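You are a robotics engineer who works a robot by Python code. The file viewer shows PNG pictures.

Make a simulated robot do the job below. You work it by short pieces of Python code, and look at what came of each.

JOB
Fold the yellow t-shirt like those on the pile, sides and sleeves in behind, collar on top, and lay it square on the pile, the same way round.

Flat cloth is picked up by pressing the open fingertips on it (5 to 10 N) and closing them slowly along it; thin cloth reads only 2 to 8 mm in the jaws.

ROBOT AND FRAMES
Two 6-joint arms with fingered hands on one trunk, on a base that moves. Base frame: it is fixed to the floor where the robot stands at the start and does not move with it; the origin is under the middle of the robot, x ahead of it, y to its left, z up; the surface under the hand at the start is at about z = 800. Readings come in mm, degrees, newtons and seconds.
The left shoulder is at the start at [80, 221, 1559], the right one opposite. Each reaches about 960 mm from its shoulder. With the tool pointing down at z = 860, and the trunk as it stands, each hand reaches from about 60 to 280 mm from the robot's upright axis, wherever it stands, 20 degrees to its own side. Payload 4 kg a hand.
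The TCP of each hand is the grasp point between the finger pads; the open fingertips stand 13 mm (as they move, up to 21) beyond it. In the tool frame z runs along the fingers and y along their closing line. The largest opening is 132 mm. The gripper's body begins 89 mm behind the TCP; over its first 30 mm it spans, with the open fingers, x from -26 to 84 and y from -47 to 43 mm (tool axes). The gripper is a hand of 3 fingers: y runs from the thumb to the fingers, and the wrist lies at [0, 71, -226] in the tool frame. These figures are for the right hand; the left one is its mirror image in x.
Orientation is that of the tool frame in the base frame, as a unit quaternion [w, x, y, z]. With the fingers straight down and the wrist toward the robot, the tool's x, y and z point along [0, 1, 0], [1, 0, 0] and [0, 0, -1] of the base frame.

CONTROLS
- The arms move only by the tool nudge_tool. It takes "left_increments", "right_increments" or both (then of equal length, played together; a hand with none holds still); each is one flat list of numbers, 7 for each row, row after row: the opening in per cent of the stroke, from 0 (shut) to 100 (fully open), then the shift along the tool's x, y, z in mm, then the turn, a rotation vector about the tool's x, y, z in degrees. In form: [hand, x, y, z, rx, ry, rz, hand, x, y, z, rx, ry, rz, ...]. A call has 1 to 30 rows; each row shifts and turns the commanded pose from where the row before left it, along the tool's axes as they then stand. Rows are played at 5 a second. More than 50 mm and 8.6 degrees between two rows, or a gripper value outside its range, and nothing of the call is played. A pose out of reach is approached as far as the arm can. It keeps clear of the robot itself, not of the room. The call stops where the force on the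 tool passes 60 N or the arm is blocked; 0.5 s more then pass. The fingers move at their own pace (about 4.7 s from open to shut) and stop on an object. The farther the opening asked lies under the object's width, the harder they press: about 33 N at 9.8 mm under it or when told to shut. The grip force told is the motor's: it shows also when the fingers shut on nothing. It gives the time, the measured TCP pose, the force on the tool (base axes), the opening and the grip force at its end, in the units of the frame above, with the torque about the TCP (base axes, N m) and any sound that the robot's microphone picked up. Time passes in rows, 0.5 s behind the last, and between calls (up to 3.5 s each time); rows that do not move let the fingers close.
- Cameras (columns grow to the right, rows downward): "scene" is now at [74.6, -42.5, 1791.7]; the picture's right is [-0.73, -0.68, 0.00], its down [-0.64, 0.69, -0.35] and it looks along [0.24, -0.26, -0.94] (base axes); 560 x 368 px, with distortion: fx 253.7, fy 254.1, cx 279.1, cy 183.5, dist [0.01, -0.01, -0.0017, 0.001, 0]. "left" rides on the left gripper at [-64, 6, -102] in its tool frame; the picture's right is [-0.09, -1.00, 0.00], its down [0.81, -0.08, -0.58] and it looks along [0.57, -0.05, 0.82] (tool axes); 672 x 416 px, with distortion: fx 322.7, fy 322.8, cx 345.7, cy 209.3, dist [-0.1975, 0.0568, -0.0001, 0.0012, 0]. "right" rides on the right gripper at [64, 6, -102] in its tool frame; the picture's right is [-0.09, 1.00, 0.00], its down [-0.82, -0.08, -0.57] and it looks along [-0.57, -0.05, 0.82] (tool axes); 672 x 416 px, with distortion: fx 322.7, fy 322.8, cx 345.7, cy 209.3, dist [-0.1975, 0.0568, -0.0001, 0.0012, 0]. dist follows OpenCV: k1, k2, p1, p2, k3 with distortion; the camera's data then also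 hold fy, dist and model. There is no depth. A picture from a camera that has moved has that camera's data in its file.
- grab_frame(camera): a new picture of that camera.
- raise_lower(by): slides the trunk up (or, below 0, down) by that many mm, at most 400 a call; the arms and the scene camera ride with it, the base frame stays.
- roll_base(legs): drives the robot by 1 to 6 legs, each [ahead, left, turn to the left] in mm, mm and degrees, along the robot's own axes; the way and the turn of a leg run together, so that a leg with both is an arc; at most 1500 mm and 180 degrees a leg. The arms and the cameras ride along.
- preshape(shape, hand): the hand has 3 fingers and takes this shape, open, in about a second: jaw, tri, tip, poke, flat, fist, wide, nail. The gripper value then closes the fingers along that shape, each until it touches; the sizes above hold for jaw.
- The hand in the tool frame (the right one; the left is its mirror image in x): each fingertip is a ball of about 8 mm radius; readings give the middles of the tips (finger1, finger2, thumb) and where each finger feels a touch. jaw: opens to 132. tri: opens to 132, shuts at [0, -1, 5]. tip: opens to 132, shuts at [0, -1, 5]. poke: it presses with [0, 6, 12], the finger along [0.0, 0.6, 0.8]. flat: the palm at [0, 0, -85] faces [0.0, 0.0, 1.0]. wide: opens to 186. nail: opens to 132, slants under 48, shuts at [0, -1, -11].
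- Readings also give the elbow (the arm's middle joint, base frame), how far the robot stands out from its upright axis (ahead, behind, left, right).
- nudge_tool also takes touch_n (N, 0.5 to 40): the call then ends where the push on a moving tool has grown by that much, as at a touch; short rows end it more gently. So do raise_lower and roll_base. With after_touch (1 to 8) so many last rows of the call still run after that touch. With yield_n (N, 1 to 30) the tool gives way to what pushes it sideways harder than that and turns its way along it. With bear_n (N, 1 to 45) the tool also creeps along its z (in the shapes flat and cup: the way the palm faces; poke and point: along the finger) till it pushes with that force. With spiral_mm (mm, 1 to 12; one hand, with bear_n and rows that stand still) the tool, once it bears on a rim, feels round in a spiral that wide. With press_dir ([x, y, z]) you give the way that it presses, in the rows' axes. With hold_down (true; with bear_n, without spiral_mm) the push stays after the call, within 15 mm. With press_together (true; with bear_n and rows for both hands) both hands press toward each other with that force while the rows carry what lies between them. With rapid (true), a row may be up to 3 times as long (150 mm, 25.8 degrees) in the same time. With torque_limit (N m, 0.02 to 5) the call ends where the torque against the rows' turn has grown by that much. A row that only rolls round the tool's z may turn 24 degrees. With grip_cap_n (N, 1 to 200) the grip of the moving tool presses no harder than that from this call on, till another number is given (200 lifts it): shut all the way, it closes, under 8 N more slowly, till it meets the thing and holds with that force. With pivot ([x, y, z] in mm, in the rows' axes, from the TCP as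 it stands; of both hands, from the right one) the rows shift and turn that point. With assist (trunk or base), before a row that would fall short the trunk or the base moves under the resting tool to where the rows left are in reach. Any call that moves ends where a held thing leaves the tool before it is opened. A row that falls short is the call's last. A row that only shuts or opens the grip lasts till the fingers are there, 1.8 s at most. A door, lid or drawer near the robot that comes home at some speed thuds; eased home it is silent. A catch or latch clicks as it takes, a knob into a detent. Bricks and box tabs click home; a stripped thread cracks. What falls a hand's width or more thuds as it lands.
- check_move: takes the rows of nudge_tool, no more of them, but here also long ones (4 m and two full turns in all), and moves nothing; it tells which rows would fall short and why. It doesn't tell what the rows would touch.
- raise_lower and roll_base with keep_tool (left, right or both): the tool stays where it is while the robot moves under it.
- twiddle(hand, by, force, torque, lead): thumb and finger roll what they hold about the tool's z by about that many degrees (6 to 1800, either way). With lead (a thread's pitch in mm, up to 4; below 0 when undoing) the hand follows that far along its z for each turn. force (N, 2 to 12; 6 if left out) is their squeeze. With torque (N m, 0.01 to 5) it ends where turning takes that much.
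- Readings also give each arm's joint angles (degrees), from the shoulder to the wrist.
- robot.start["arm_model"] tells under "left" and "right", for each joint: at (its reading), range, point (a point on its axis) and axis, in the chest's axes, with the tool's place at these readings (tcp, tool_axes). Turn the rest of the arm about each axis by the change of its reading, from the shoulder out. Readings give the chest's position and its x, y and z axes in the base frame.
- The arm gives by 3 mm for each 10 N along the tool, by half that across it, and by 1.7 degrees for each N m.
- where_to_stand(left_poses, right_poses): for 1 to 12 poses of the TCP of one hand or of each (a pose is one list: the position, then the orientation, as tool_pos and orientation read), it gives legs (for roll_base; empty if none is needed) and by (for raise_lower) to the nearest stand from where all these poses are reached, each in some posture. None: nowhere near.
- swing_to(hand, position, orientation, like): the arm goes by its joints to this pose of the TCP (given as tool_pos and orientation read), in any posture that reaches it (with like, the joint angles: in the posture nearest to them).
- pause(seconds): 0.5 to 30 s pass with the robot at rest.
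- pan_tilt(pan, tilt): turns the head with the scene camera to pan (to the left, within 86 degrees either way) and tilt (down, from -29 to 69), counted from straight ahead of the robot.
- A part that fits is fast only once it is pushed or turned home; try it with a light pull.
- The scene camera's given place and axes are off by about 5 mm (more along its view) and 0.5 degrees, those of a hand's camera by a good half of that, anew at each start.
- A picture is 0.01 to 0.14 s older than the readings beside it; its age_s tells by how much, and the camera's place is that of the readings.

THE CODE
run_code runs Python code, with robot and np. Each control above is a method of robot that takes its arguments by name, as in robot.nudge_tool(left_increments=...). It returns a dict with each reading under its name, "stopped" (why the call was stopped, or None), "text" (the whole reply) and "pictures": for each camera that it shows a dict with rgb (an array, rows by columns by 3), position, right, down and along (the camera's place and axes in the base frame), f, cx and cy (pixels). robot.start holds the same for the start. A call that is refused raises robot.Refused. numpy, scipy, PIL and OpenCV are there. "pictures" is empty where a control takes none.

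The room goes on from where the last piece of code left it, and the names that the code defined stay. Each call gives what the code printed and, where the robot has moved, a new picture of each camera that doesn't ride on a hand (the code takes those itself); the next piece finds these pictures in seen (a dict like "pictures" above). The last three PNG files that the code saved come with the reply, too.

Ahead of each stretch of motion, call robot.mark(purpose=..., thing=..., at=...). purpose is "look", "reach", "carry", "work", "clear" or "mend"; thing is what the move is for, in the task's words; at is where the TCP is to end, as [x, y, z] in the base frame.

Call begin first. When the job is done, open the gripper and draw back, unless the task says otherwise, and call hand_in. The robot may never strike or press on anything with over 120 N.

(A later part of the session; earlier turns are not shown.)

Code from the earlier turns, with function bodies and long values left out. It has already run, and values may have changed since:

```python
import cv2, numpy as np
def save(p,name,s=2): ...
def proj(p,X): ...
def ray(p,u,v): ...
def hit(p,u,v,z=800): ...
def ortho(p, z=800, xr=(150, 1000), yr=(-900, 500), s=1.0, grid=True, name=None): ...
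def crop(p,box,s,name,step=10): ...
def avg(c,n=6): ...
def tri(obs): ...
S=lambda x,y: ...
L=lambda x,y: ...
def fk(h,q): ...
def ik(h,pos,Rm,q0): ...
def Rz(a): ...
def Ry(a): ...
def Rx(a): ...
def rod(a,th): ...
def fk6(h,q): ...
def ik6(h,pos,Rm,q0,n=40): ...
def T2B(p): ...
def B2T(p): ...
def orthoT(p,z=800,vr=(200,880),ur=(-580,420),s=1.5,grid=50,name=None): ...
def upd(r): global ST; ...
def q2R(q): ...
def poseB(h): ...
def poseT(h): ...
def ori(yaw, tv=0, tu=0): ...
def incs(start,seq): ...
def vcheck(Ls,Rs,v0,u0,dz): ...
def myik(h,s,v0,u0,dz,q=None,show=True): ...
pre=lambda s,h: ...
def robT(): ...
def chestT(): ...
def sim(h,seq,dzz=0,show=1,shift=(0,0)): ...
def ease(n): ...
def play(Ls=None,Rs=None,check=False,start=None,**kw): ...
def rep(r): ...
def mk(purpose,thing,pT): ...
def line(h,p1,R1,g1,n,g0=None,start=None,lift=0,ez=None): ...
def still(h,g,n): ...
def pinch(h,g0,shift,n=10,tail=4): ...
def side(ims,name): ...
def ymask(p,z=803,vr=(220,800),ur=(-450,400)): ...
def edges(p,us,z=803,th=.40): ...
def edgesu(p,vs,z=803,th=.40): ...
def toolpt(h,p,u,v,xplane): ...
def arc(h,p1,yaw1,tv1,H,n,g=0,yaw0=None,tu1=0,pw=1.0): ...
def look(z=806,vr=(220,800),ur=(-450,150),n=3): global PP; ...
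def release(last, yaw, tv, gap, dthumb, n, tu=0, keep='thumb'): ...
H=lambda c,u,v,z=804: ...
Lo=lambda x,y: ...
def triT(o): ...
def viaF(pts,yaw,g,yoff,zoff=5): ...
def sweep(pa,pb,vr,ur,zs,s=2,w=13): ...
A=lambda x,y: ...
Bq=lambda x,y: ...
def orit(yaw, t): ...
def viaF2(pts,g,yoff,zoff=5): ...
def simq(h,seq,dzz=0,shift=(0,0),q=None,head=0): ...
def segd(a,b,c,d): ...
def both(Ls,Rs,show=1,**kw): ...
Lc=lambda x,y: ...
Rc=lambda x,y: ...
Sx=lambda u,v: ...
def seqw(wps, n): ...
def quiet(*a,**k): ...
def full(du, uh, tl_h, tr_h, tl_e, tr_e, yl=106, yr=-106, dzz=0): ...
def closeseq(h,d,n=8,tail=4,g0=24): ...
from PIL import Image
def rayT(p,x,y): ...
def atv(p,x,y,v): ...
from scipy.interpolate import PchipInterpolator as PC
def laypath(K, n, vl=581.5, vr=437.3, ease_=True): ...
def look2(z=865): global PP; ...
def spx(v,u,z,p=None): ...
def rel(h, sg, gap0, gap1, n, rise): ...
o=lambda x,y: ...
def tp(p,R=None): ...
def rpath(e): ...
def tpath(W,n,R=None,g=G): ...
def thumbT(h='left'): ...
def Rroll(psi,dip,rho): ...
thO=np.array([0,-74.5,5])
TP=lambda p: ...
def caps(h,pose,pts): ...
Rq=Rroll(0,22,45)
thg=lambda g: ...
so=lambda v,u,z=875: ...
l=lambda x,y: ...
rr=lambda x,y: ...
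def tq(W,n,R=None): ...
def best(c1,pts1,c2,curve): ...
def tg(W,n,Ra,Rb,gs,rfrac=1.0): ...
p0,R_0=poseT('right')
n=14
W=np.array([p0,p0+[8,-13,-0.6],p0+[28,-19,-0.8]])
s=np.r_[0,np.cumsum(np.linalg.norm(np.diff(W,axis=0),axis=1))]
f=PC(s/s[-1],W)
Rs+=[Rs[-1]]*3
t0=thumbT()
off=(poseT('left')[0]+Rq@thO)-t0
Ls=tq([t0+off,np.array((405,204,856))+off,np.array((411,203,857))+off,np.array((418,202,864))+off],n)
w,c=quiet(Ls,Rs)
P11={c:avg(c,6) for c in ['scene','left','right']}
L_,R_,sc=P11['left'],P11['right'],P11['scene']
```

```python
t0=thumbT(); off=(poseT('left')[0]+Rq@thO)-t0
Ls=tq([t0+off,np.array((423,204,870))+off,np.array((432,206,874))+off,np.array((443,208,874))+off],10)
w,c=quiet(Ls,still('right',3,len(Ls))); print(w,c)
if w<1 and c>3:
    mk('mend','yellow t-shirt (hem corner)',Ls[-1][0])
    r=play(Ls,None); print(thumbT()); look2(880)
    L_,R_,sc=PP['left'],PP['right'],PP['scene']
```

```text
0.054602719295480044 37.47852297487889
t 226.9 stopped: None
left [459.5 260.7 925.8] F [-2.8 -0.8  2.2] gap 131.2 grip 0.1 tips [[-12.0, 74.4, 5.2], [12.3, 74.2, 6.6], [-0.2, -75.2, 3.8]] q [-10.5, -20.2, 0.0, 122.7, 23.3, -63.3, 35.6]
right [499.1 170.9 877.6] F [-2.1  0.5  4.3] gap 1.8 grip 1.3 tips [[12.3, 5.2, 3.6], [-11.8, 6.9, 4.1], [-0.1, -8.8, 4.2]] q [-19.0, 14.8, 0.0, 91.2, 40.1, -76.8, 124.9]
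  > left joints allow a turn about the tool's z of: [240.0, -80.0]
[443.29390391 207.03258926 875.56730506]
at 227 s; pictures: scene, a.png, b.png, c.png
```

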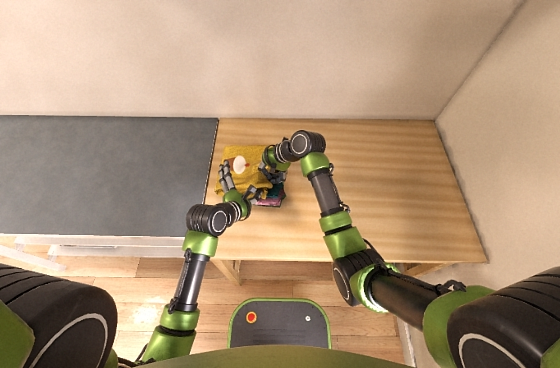

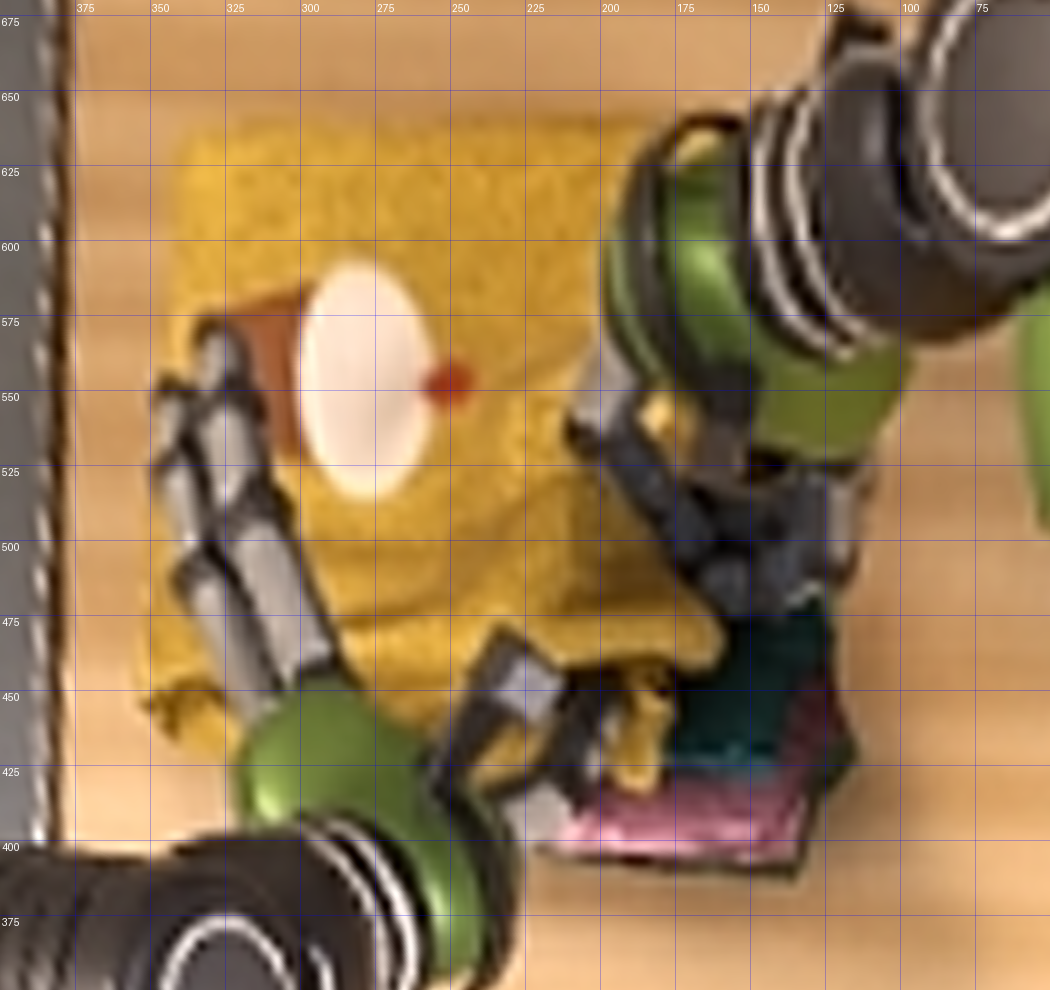

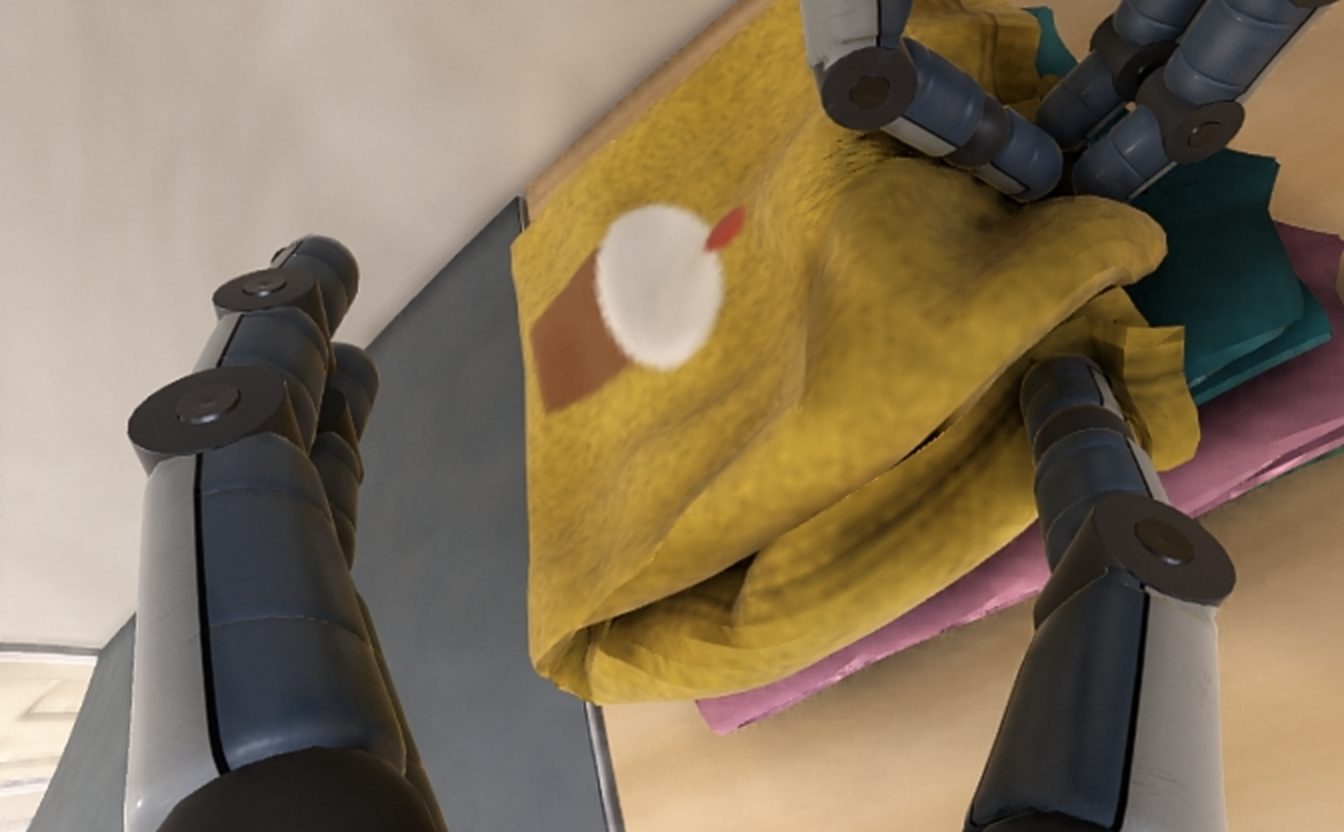

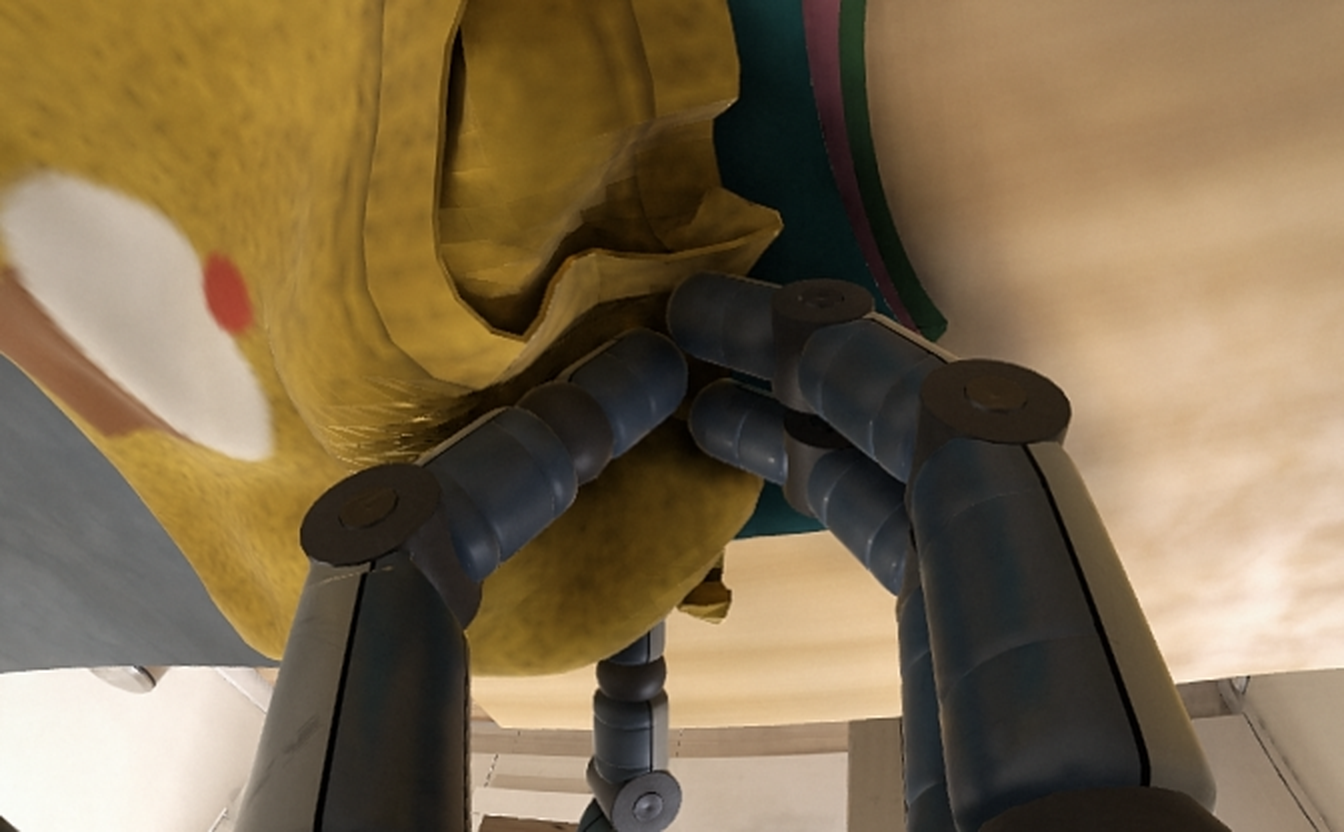

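```python
P12={c:avg(c,6) for c in ['scene','left','right']}; L_,R_,sc=P12['left'],P12['right'],P12['scene']
Image.fromarray(L_['rgb'][90:340,340:620]).resize((1400,1250),Image.LANCZOS).save('b.png')
Image.fromarray(sc['rgb'][135:225,200:300]).resize((1100,990),Image.LANCZOS).save('a.png')
print(B2T(L_['position']),B2T(R_['position']))
best(L_,[(1167,245),(1118,285),(1060,325),(1000,380),(900,462),(830,505),(760,555)],R_,[(765,480),(752,515),(715,570),(680,610),(630,648),(560,672),(480,672),(400,668),(280,662)])
print('hem corner',triT([l(1184,327),rr(722,550)]),'fold end',triT([l(1197,455),rr(722,622)]))
print('teal',triT([l(1329,335),so(424,141,880)]))
```

```text
[ 382.89030072  220.45643019 1010.1       ] [553.69978455 133.65608323 977.9       ]
(1167, 245) (array([465. , 165.3, 869.3]), array([2., 2.])) [765. 480.]
(1118, 285) (array([453.8, 182.3, 884.4]), array([0.1, 0.1])) [709. 577.]
(1060, 325) (array([447.5, 198.2, 894.1]), array([0.3, 0.3])) [647. 635.]
(1000, 380) (array([442.9, 214.2, 897.5]), array([0.4, 0.4])) [587. 663.]
(900, 462) (array([439.2, 237.8, 896.7]), array([0.2, 0.2])) [515. 672.]
(830, 505) (array([438.6, 253.7, 895.9]), array([0.4, 0.4])) [472. 672.]
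(760, 555) (array([438. , 273.7, 894.2]), array([0.7, 0.7])) [418. 669.]
hem corner (array([446.2, 178.5, 871.7]), array([4.8, 4.8])) fold end (array([420.5, 190.1, 871.4]), array([1.9, 1.9]))
teal (array([438.6, 142.2, 845.4]), array([2.8, 2.8]))
at 227 s; pictures: b.png, a.png
```

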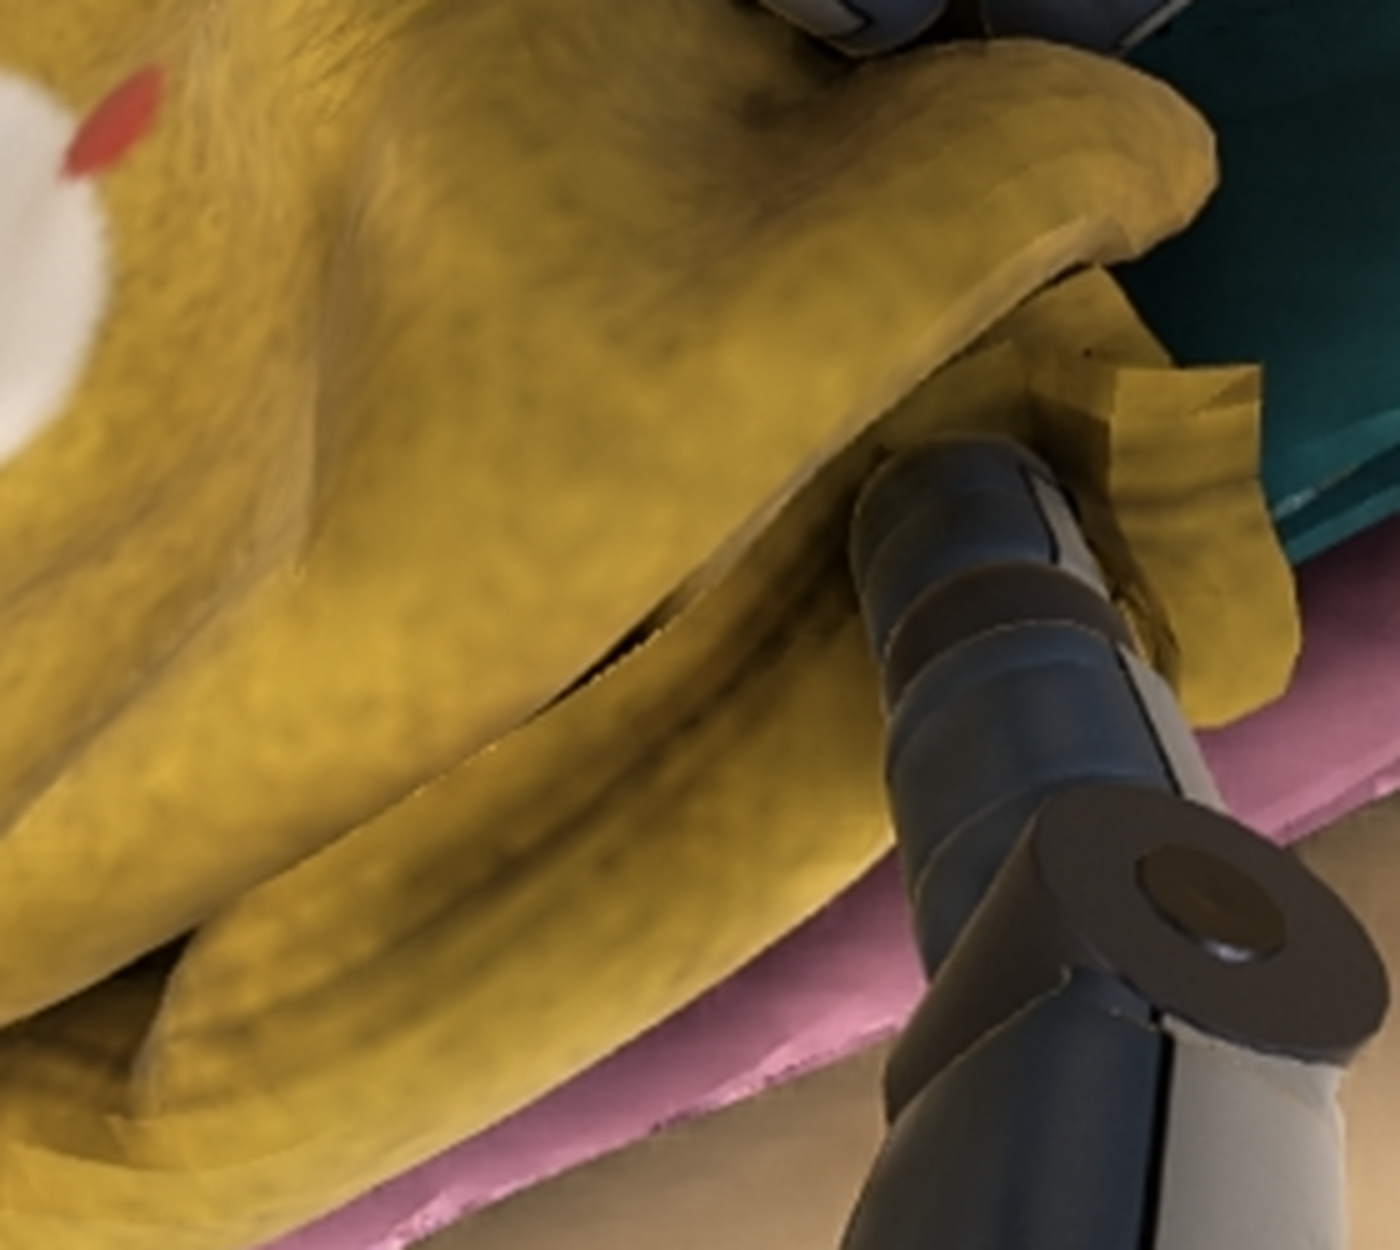

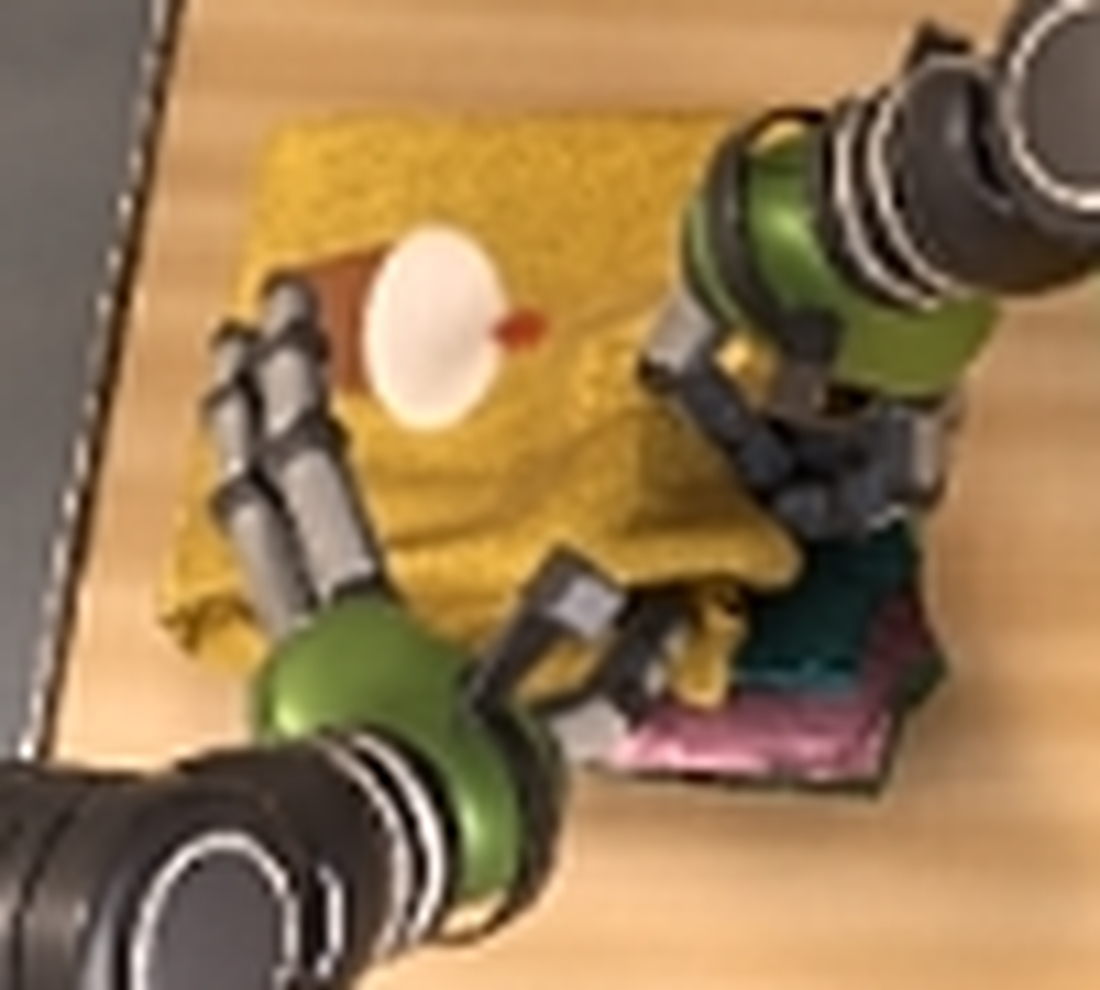

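```python
t0=thumbT(); off=(poseT('left')[0]+Rq@thO)-t0
Ls=tq([t0+off,t0+off+[8,0,1.2],t0+off+[17,0,1.5]],7)
w,c=quiet(Ls,still('right',3,len(Ls))); print(w,c)
if w<1 and c>3:
    mk('mend','yellow t-shirt (hem corner)',Ls[-1][0])
    r=play(Ls,None); print(thumbT()); look2(880)
    L_,R_,sc=PP['left'],PP['right'],PP['scene']
```

```text
0.05080083853660823 25.872254919378854
t 229.1 stopped: None
left [476.1 260.9 926.5] F [-1.9 -1.9  0.9] gap 131.5 grip 0.1 tips [[-12.0, 74.4, 5.2], [12.3, 74.2, 6.6], [-0.2, -75.2, 3.8]] q [-10.1, -17.5, 0.0, 121.0, 22.7, -64.9, 35.5]
right [499.2 170.9 877.7] F [-1.8  0.4  3.8] gap 1.8 grip 0.7 tips [[12.3, 5.2, 3.6], [-11.8, 6.9, 4.1], [-0.1, -8.8, 4.2]] q [-19.0, 14.8, 0.0, 91.3, 40.1, -76.9, 124.9]
  > left joints allow a turn about the tool's z of: [240.0, -80.0]
[459.66393631 207.96644522 875.55098089]
at 229 s; pictures: scene, a.png, b.png, c.png
```

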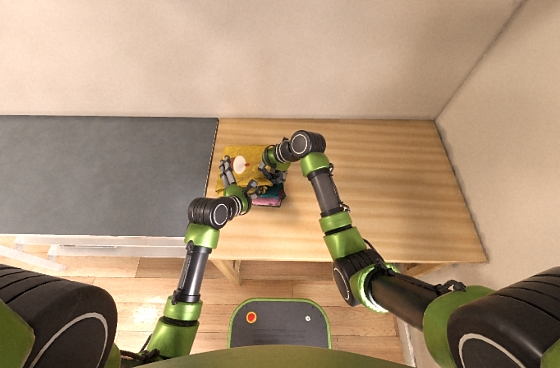

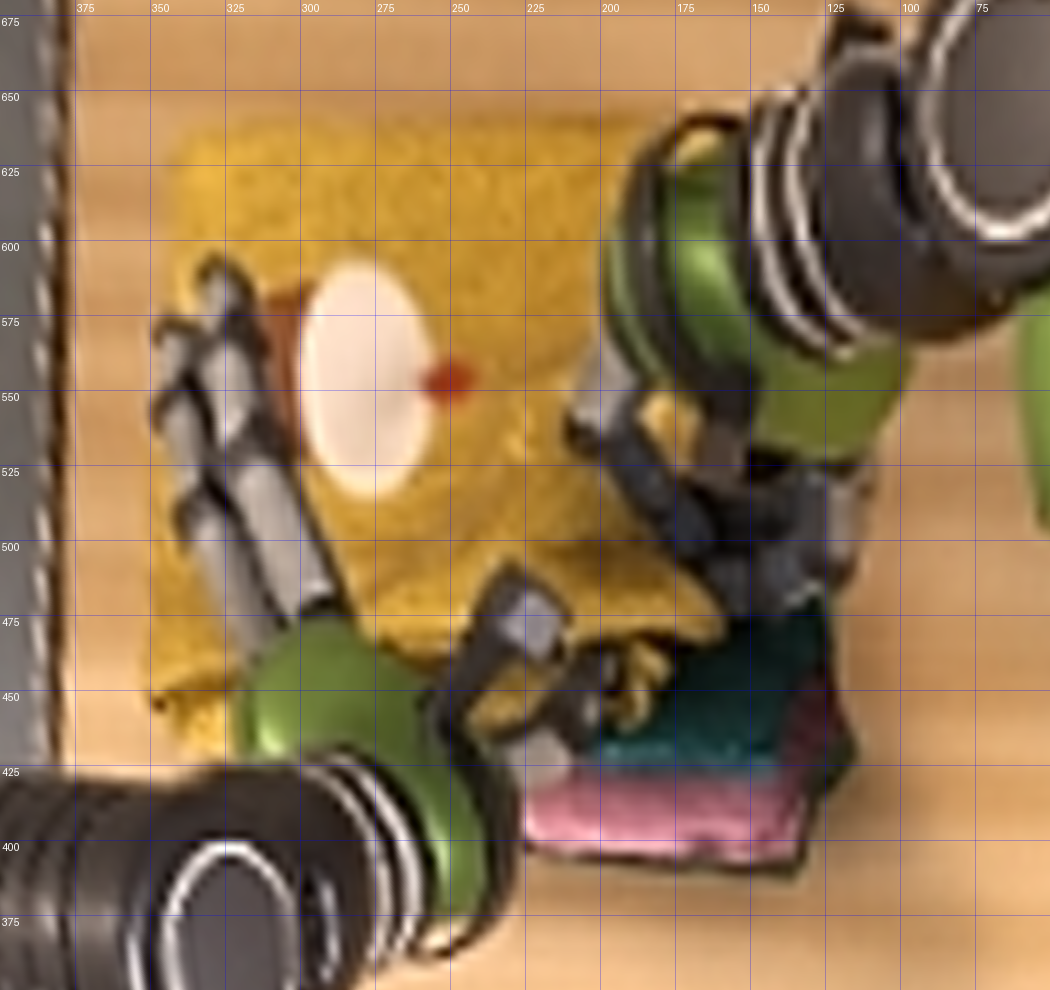

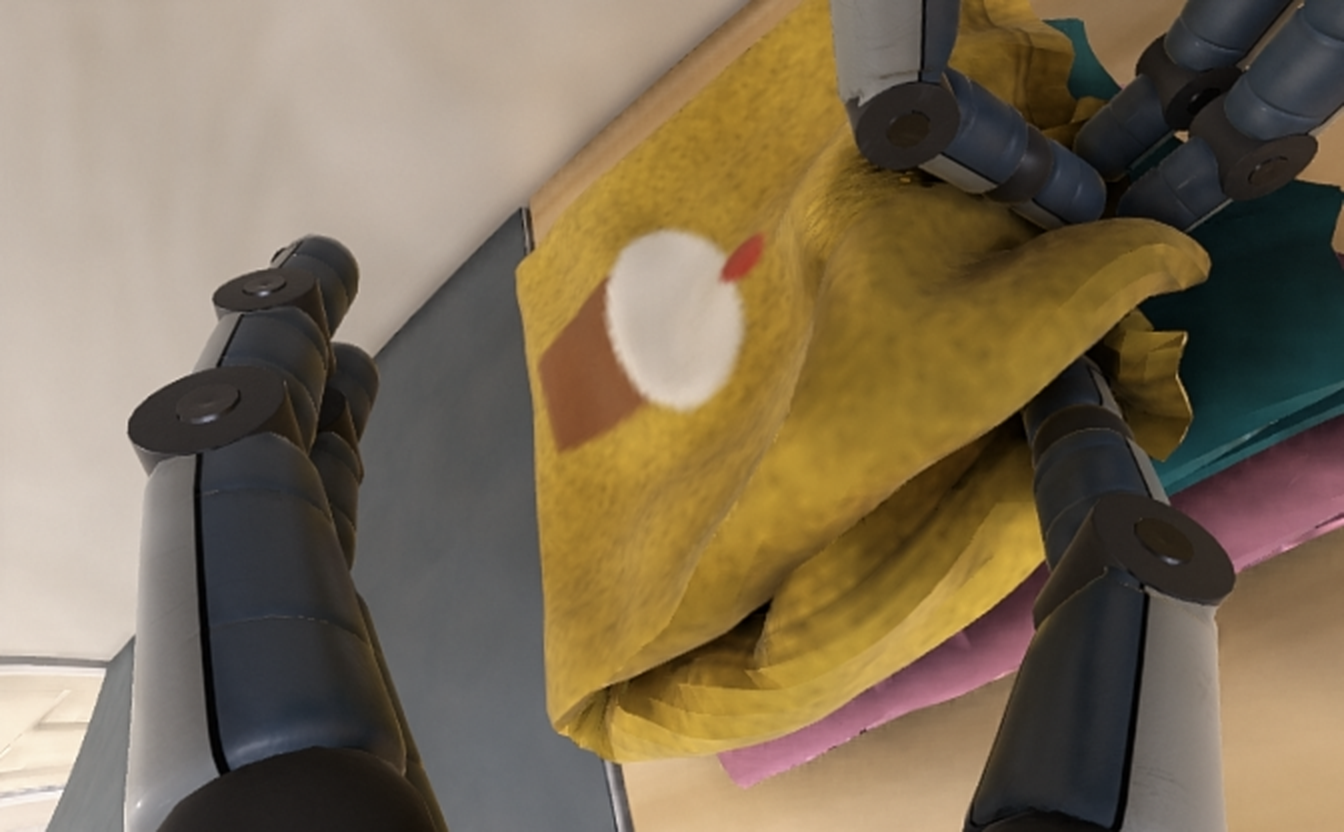

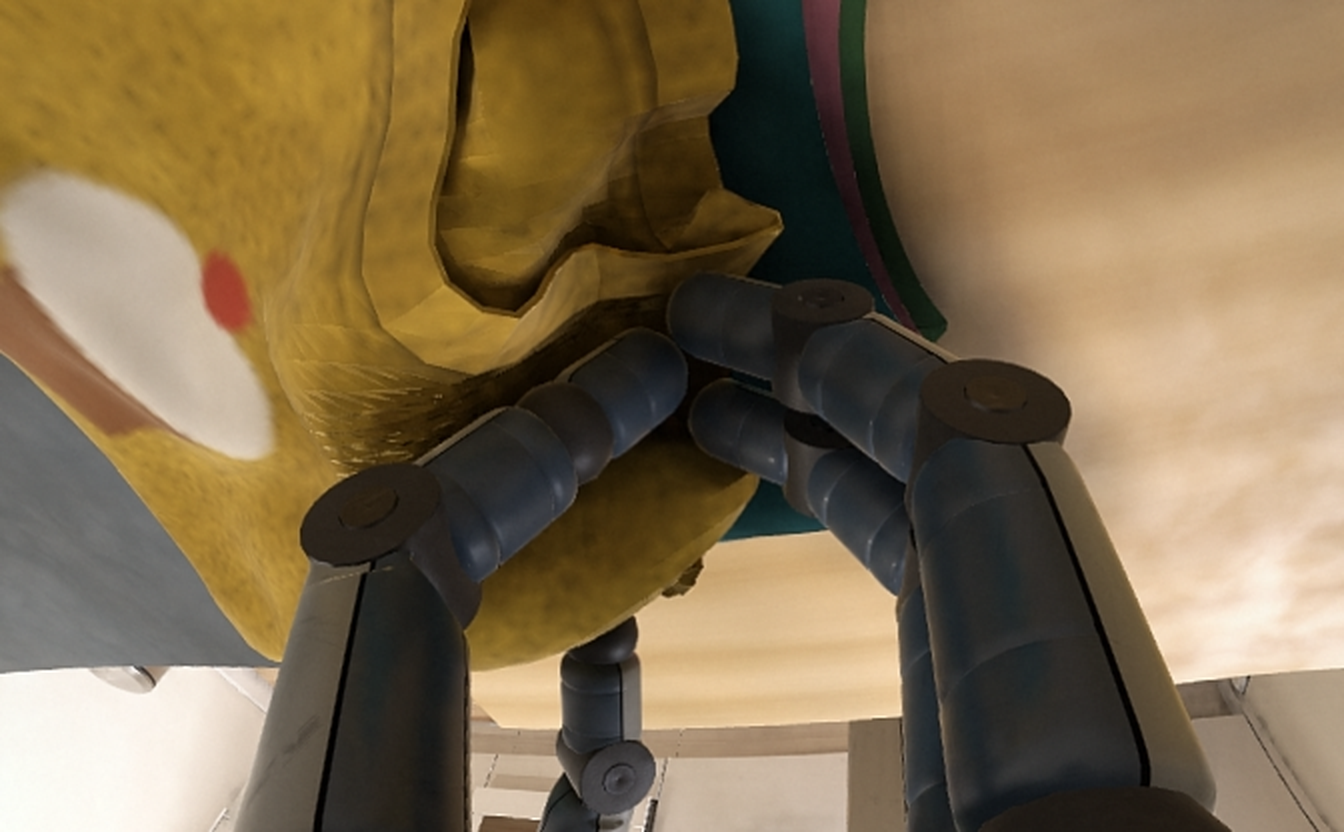

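```python
print(poseT('left')[0], poseT('right')[0], thumbT())
look2(875)
```

```text
[476.0648334  260.92612825 926.5       ] [499.20368236 170.94716588 877.7       ] [459.66393631 207.96644522 875.55098089]
at 229 s; pictures: a.png, b.png, c.png
```

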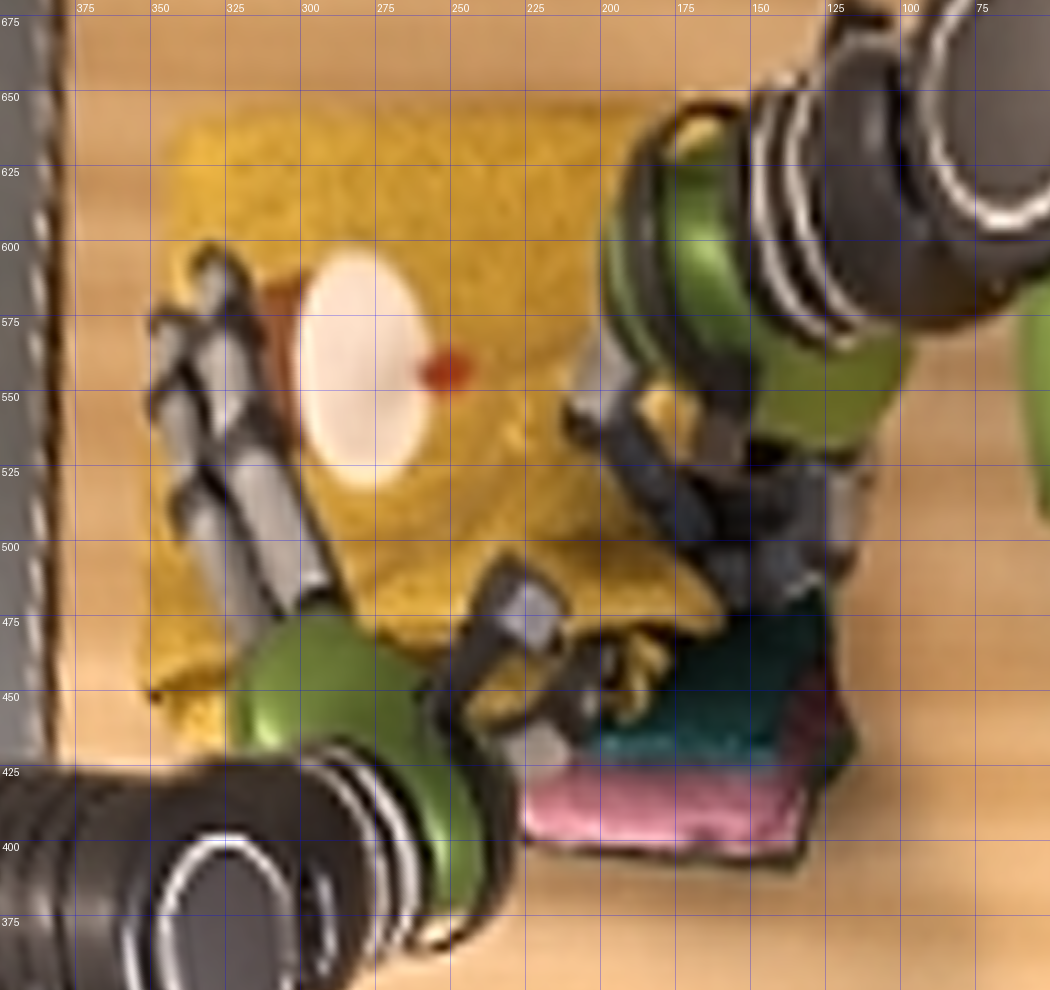

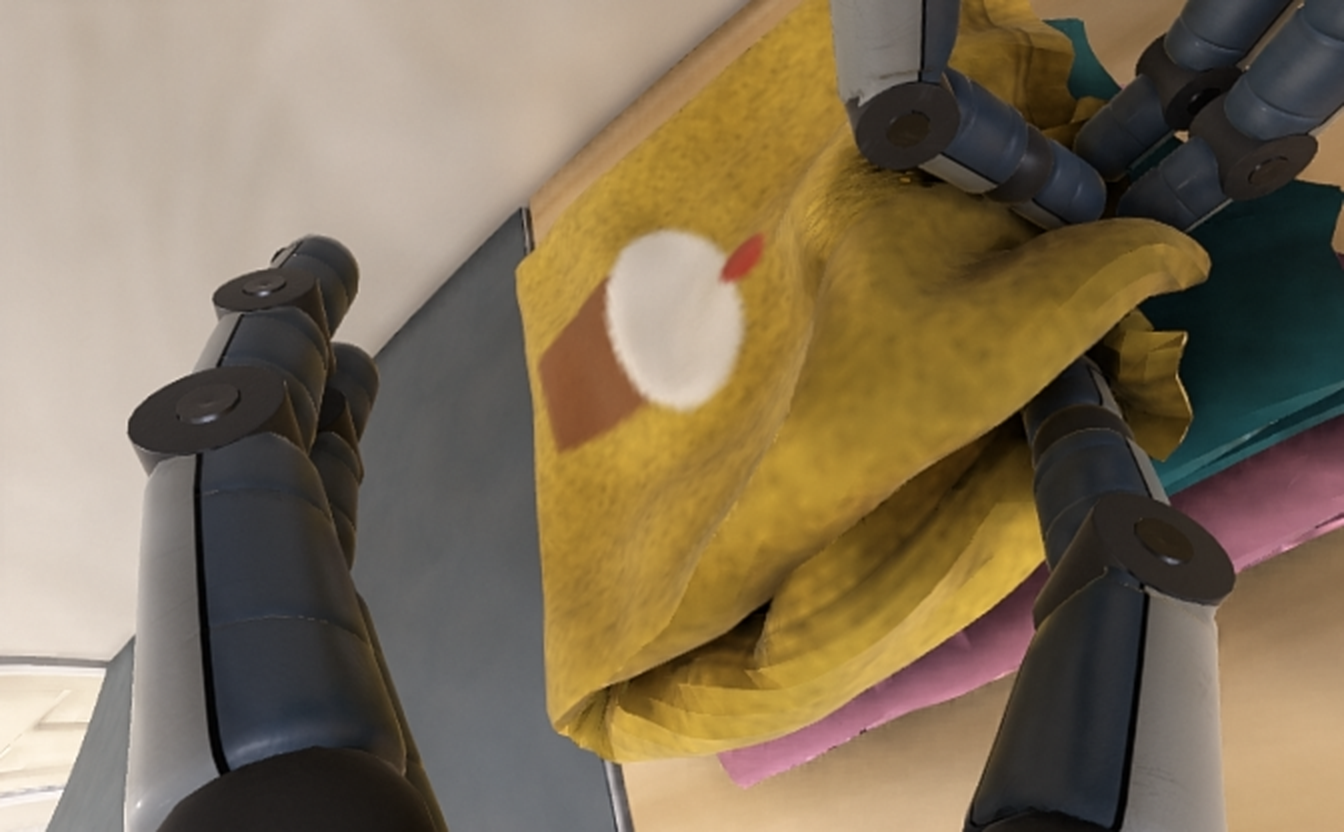

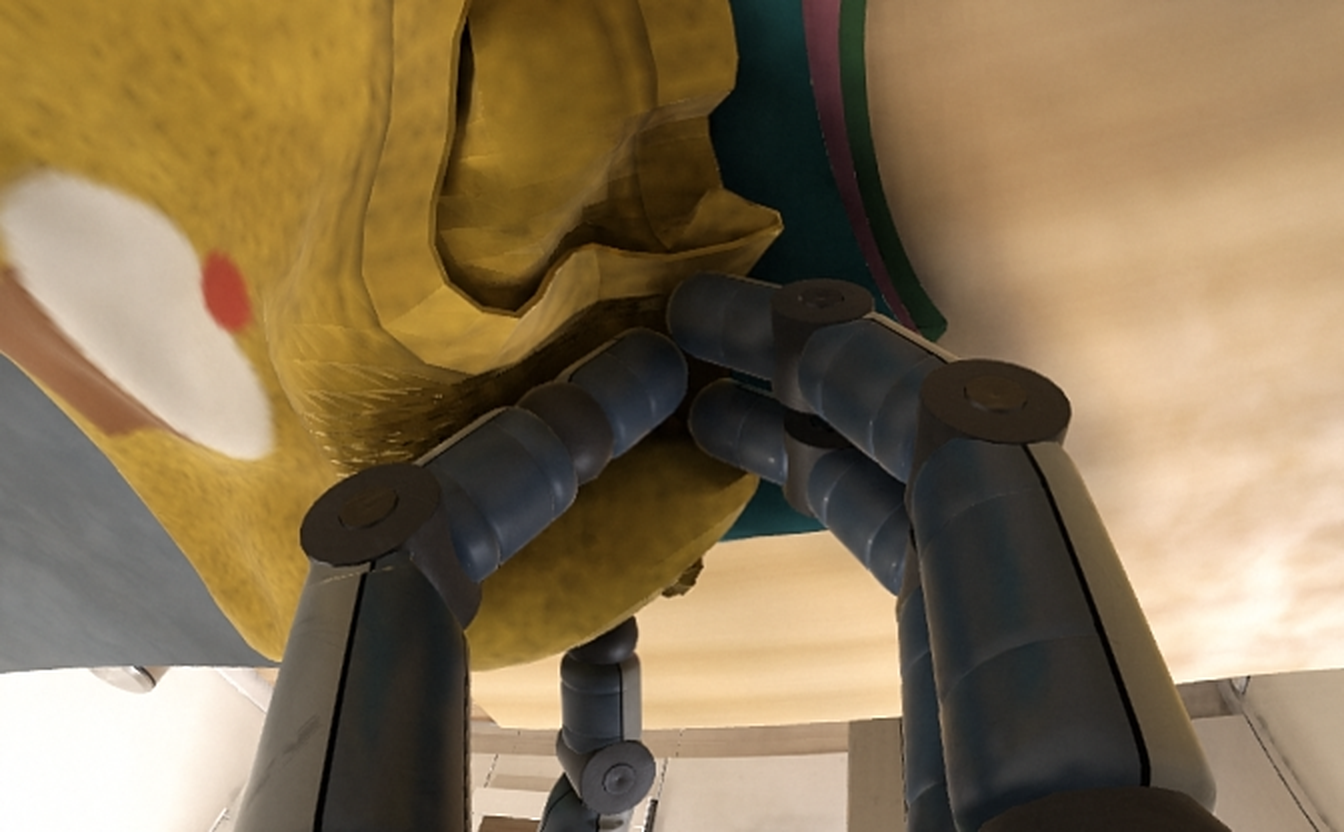

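```python
pR,RR=poseT('right')
tgt=np.array([471.5,146.5,pR[2]])
Rs=line('right',tgt,RR,3,10)
print(quiet(still('left',100,10),Rs))
mk('mend','yellow t-shirt',tgt)
r=play(None,Rs,bear_n=3.5)
print(poseT('right')[0],thumbT())
look2(875)
```

```text
(np.float64(0.03598865294376218), np.float64(24.37413205101126))
t 231.9 stopped: None
left [476.4 261.4 927. ] F [-2.1 -0.7  2. ] gap 132.0 grip 0.1 tips [[-12.0, 74.4, 5.2], [12.3, 74.2, 6.6], [-0.1, -75.5, 5.1]] q [-10.1, -17.5, 0.0, 121.0, 22.8, -64.9, 35.5]
right [472.2 147.5 877. ] F [1.8 1.6 4.4] gap 1.8 grip 0.4 tips [[12.5, 4.1, 3.7], [-12.1, 5.8, 4.3], [0.1, -9.7, 3.3]] q [-17.2, 9.7, 0.0, 98.0, 40.7, -79.1, 124.6]
  > right joints allow a turn about the tool's z of: [40.0, -60.0]
[472.17933398 147.49754766 877.        ] [461.14089743 208.34694747 875.29932967]
at 232 s; pictures: scene, a.png, b.png, c.png
```

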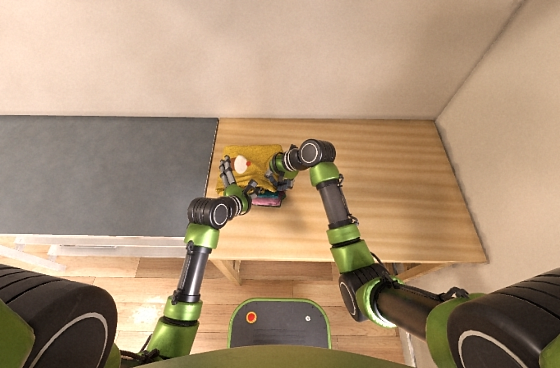

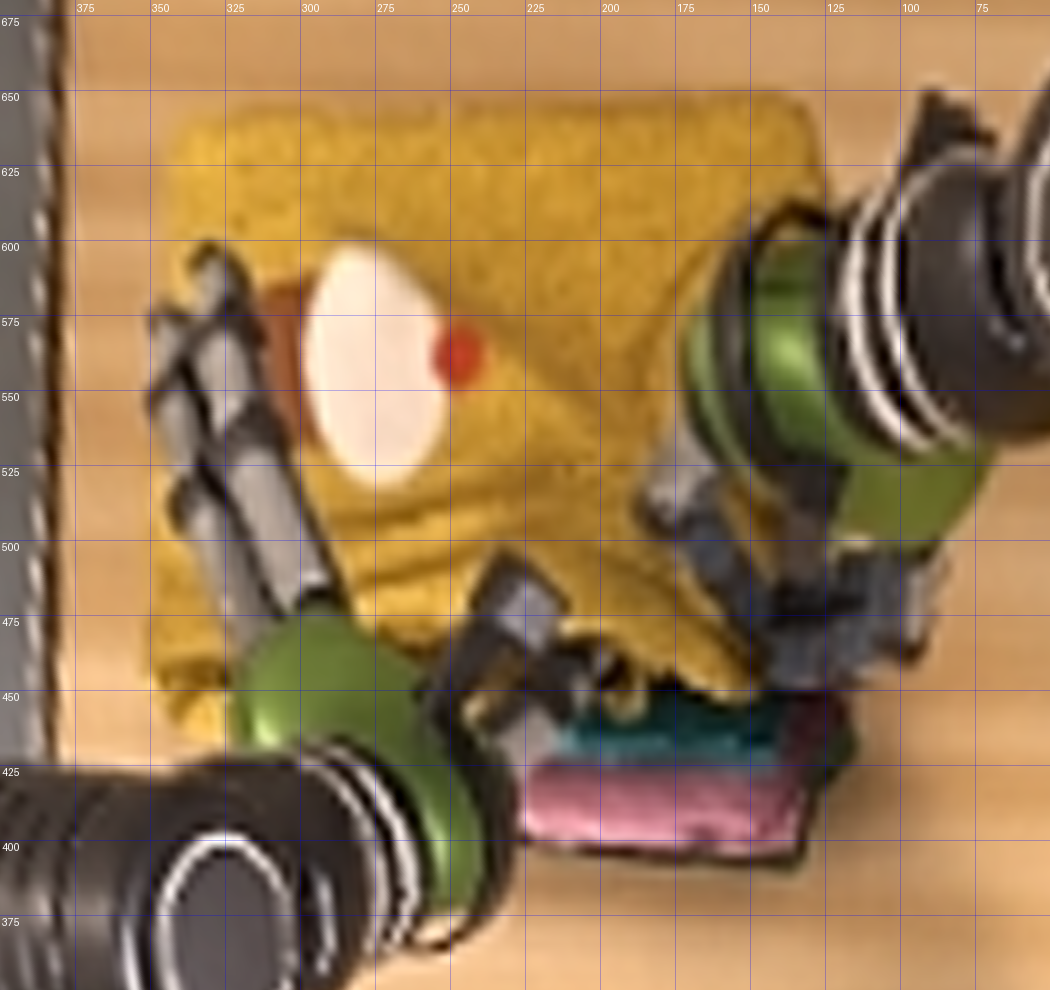

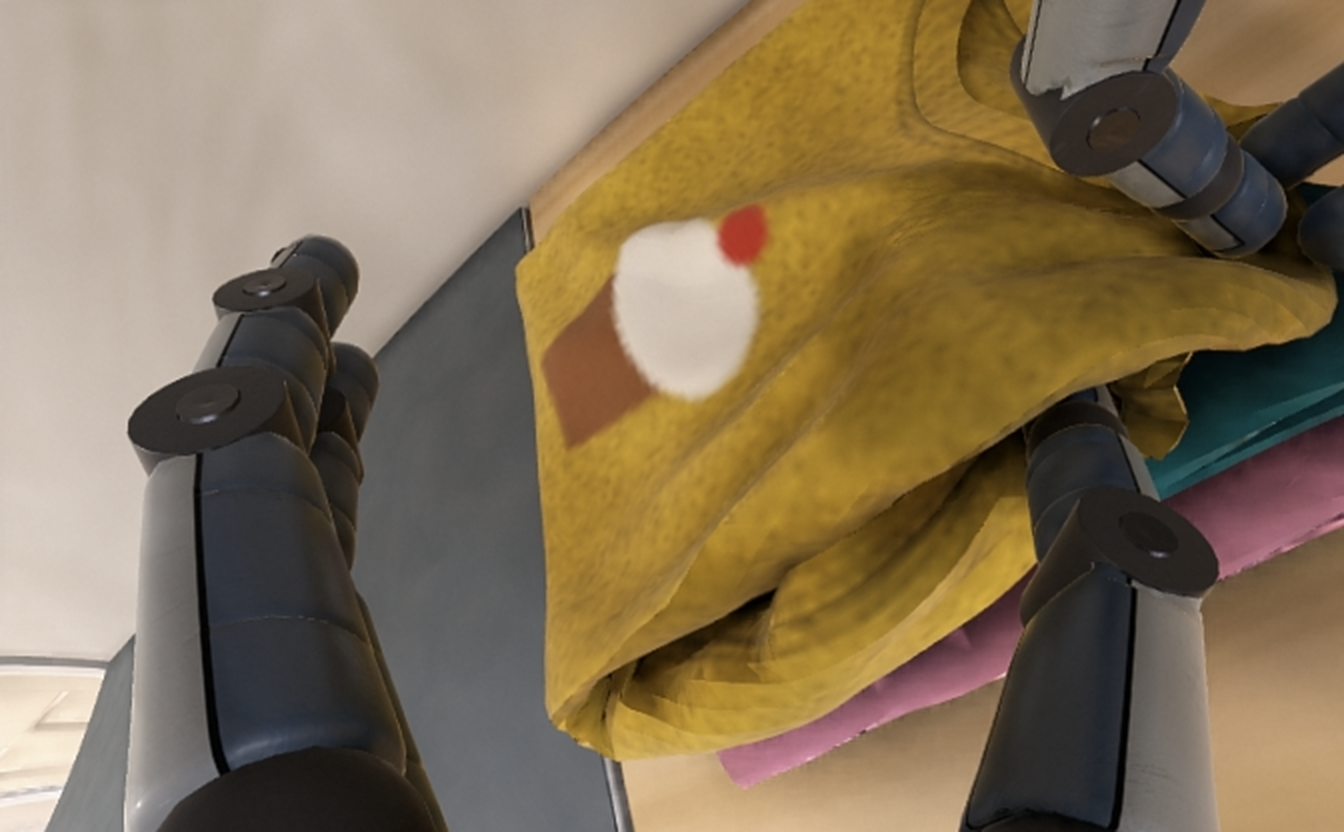

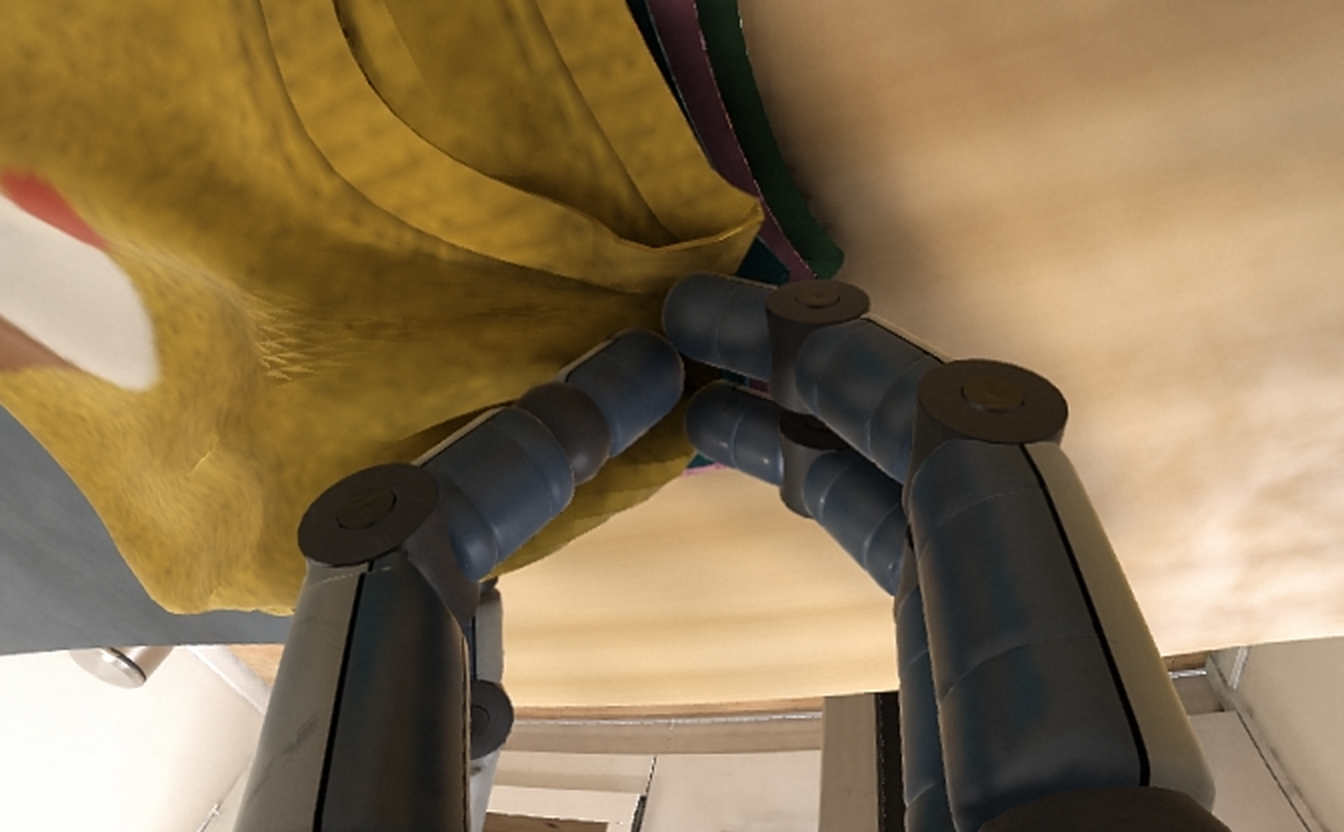

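```python
t0=thumbT(); off=(poseT('left')[0]+Rq@thO)-t0
W=[t0,(459,208.3,880),(452,208.3,884),(440,208.5,888),(420,209,894),(395,212,906)]
W=[np.array(w,float)+off for w in W]
Ls=tq(W,14)
print(off.round(1),quiet(Ls,still('right',3,14)))
mk('clear','yellow t-shirt',Ls[-1][0])
r=play(Ls,None)
print(thumbT())
look2(875)
```

```text
[0.2 0.4 1. ] (np.float64(0.09234973515739706), np.float64(26.386256037385415))
t 235.6 stopped: None
left [411.4 264.7 956.3] F [-0.6 -0.8 -1.2] gap 132.0 grip 0.0 tips [[-12.0, 74.4, 5.2], [12.3, 74.2, 6.6], [0.5, -75.4, 4.1]] q [-12.4, -27.7, 0.0, 132.7, 21.0, -65.0, 38.2]
right [472.  147.3 877. ] F [1.8 1.5 4.9] gap 1.8 grip 0.9 tips [[12.5, 4.1, 3.7], [-12.1, 5.8, 4.3], [0.1, -9.7, 3.3]] q [-17.2, 9.7, 0.0, 98.0, 40.7, -79.1, 124.6]
  > left joints allow a turn about the tool's z of: [250.0, -80.0]
[395.40083681 212.08186558 904.5921967 ]
at 236 s; pictures: scene, a.png, b.png, c.png
```

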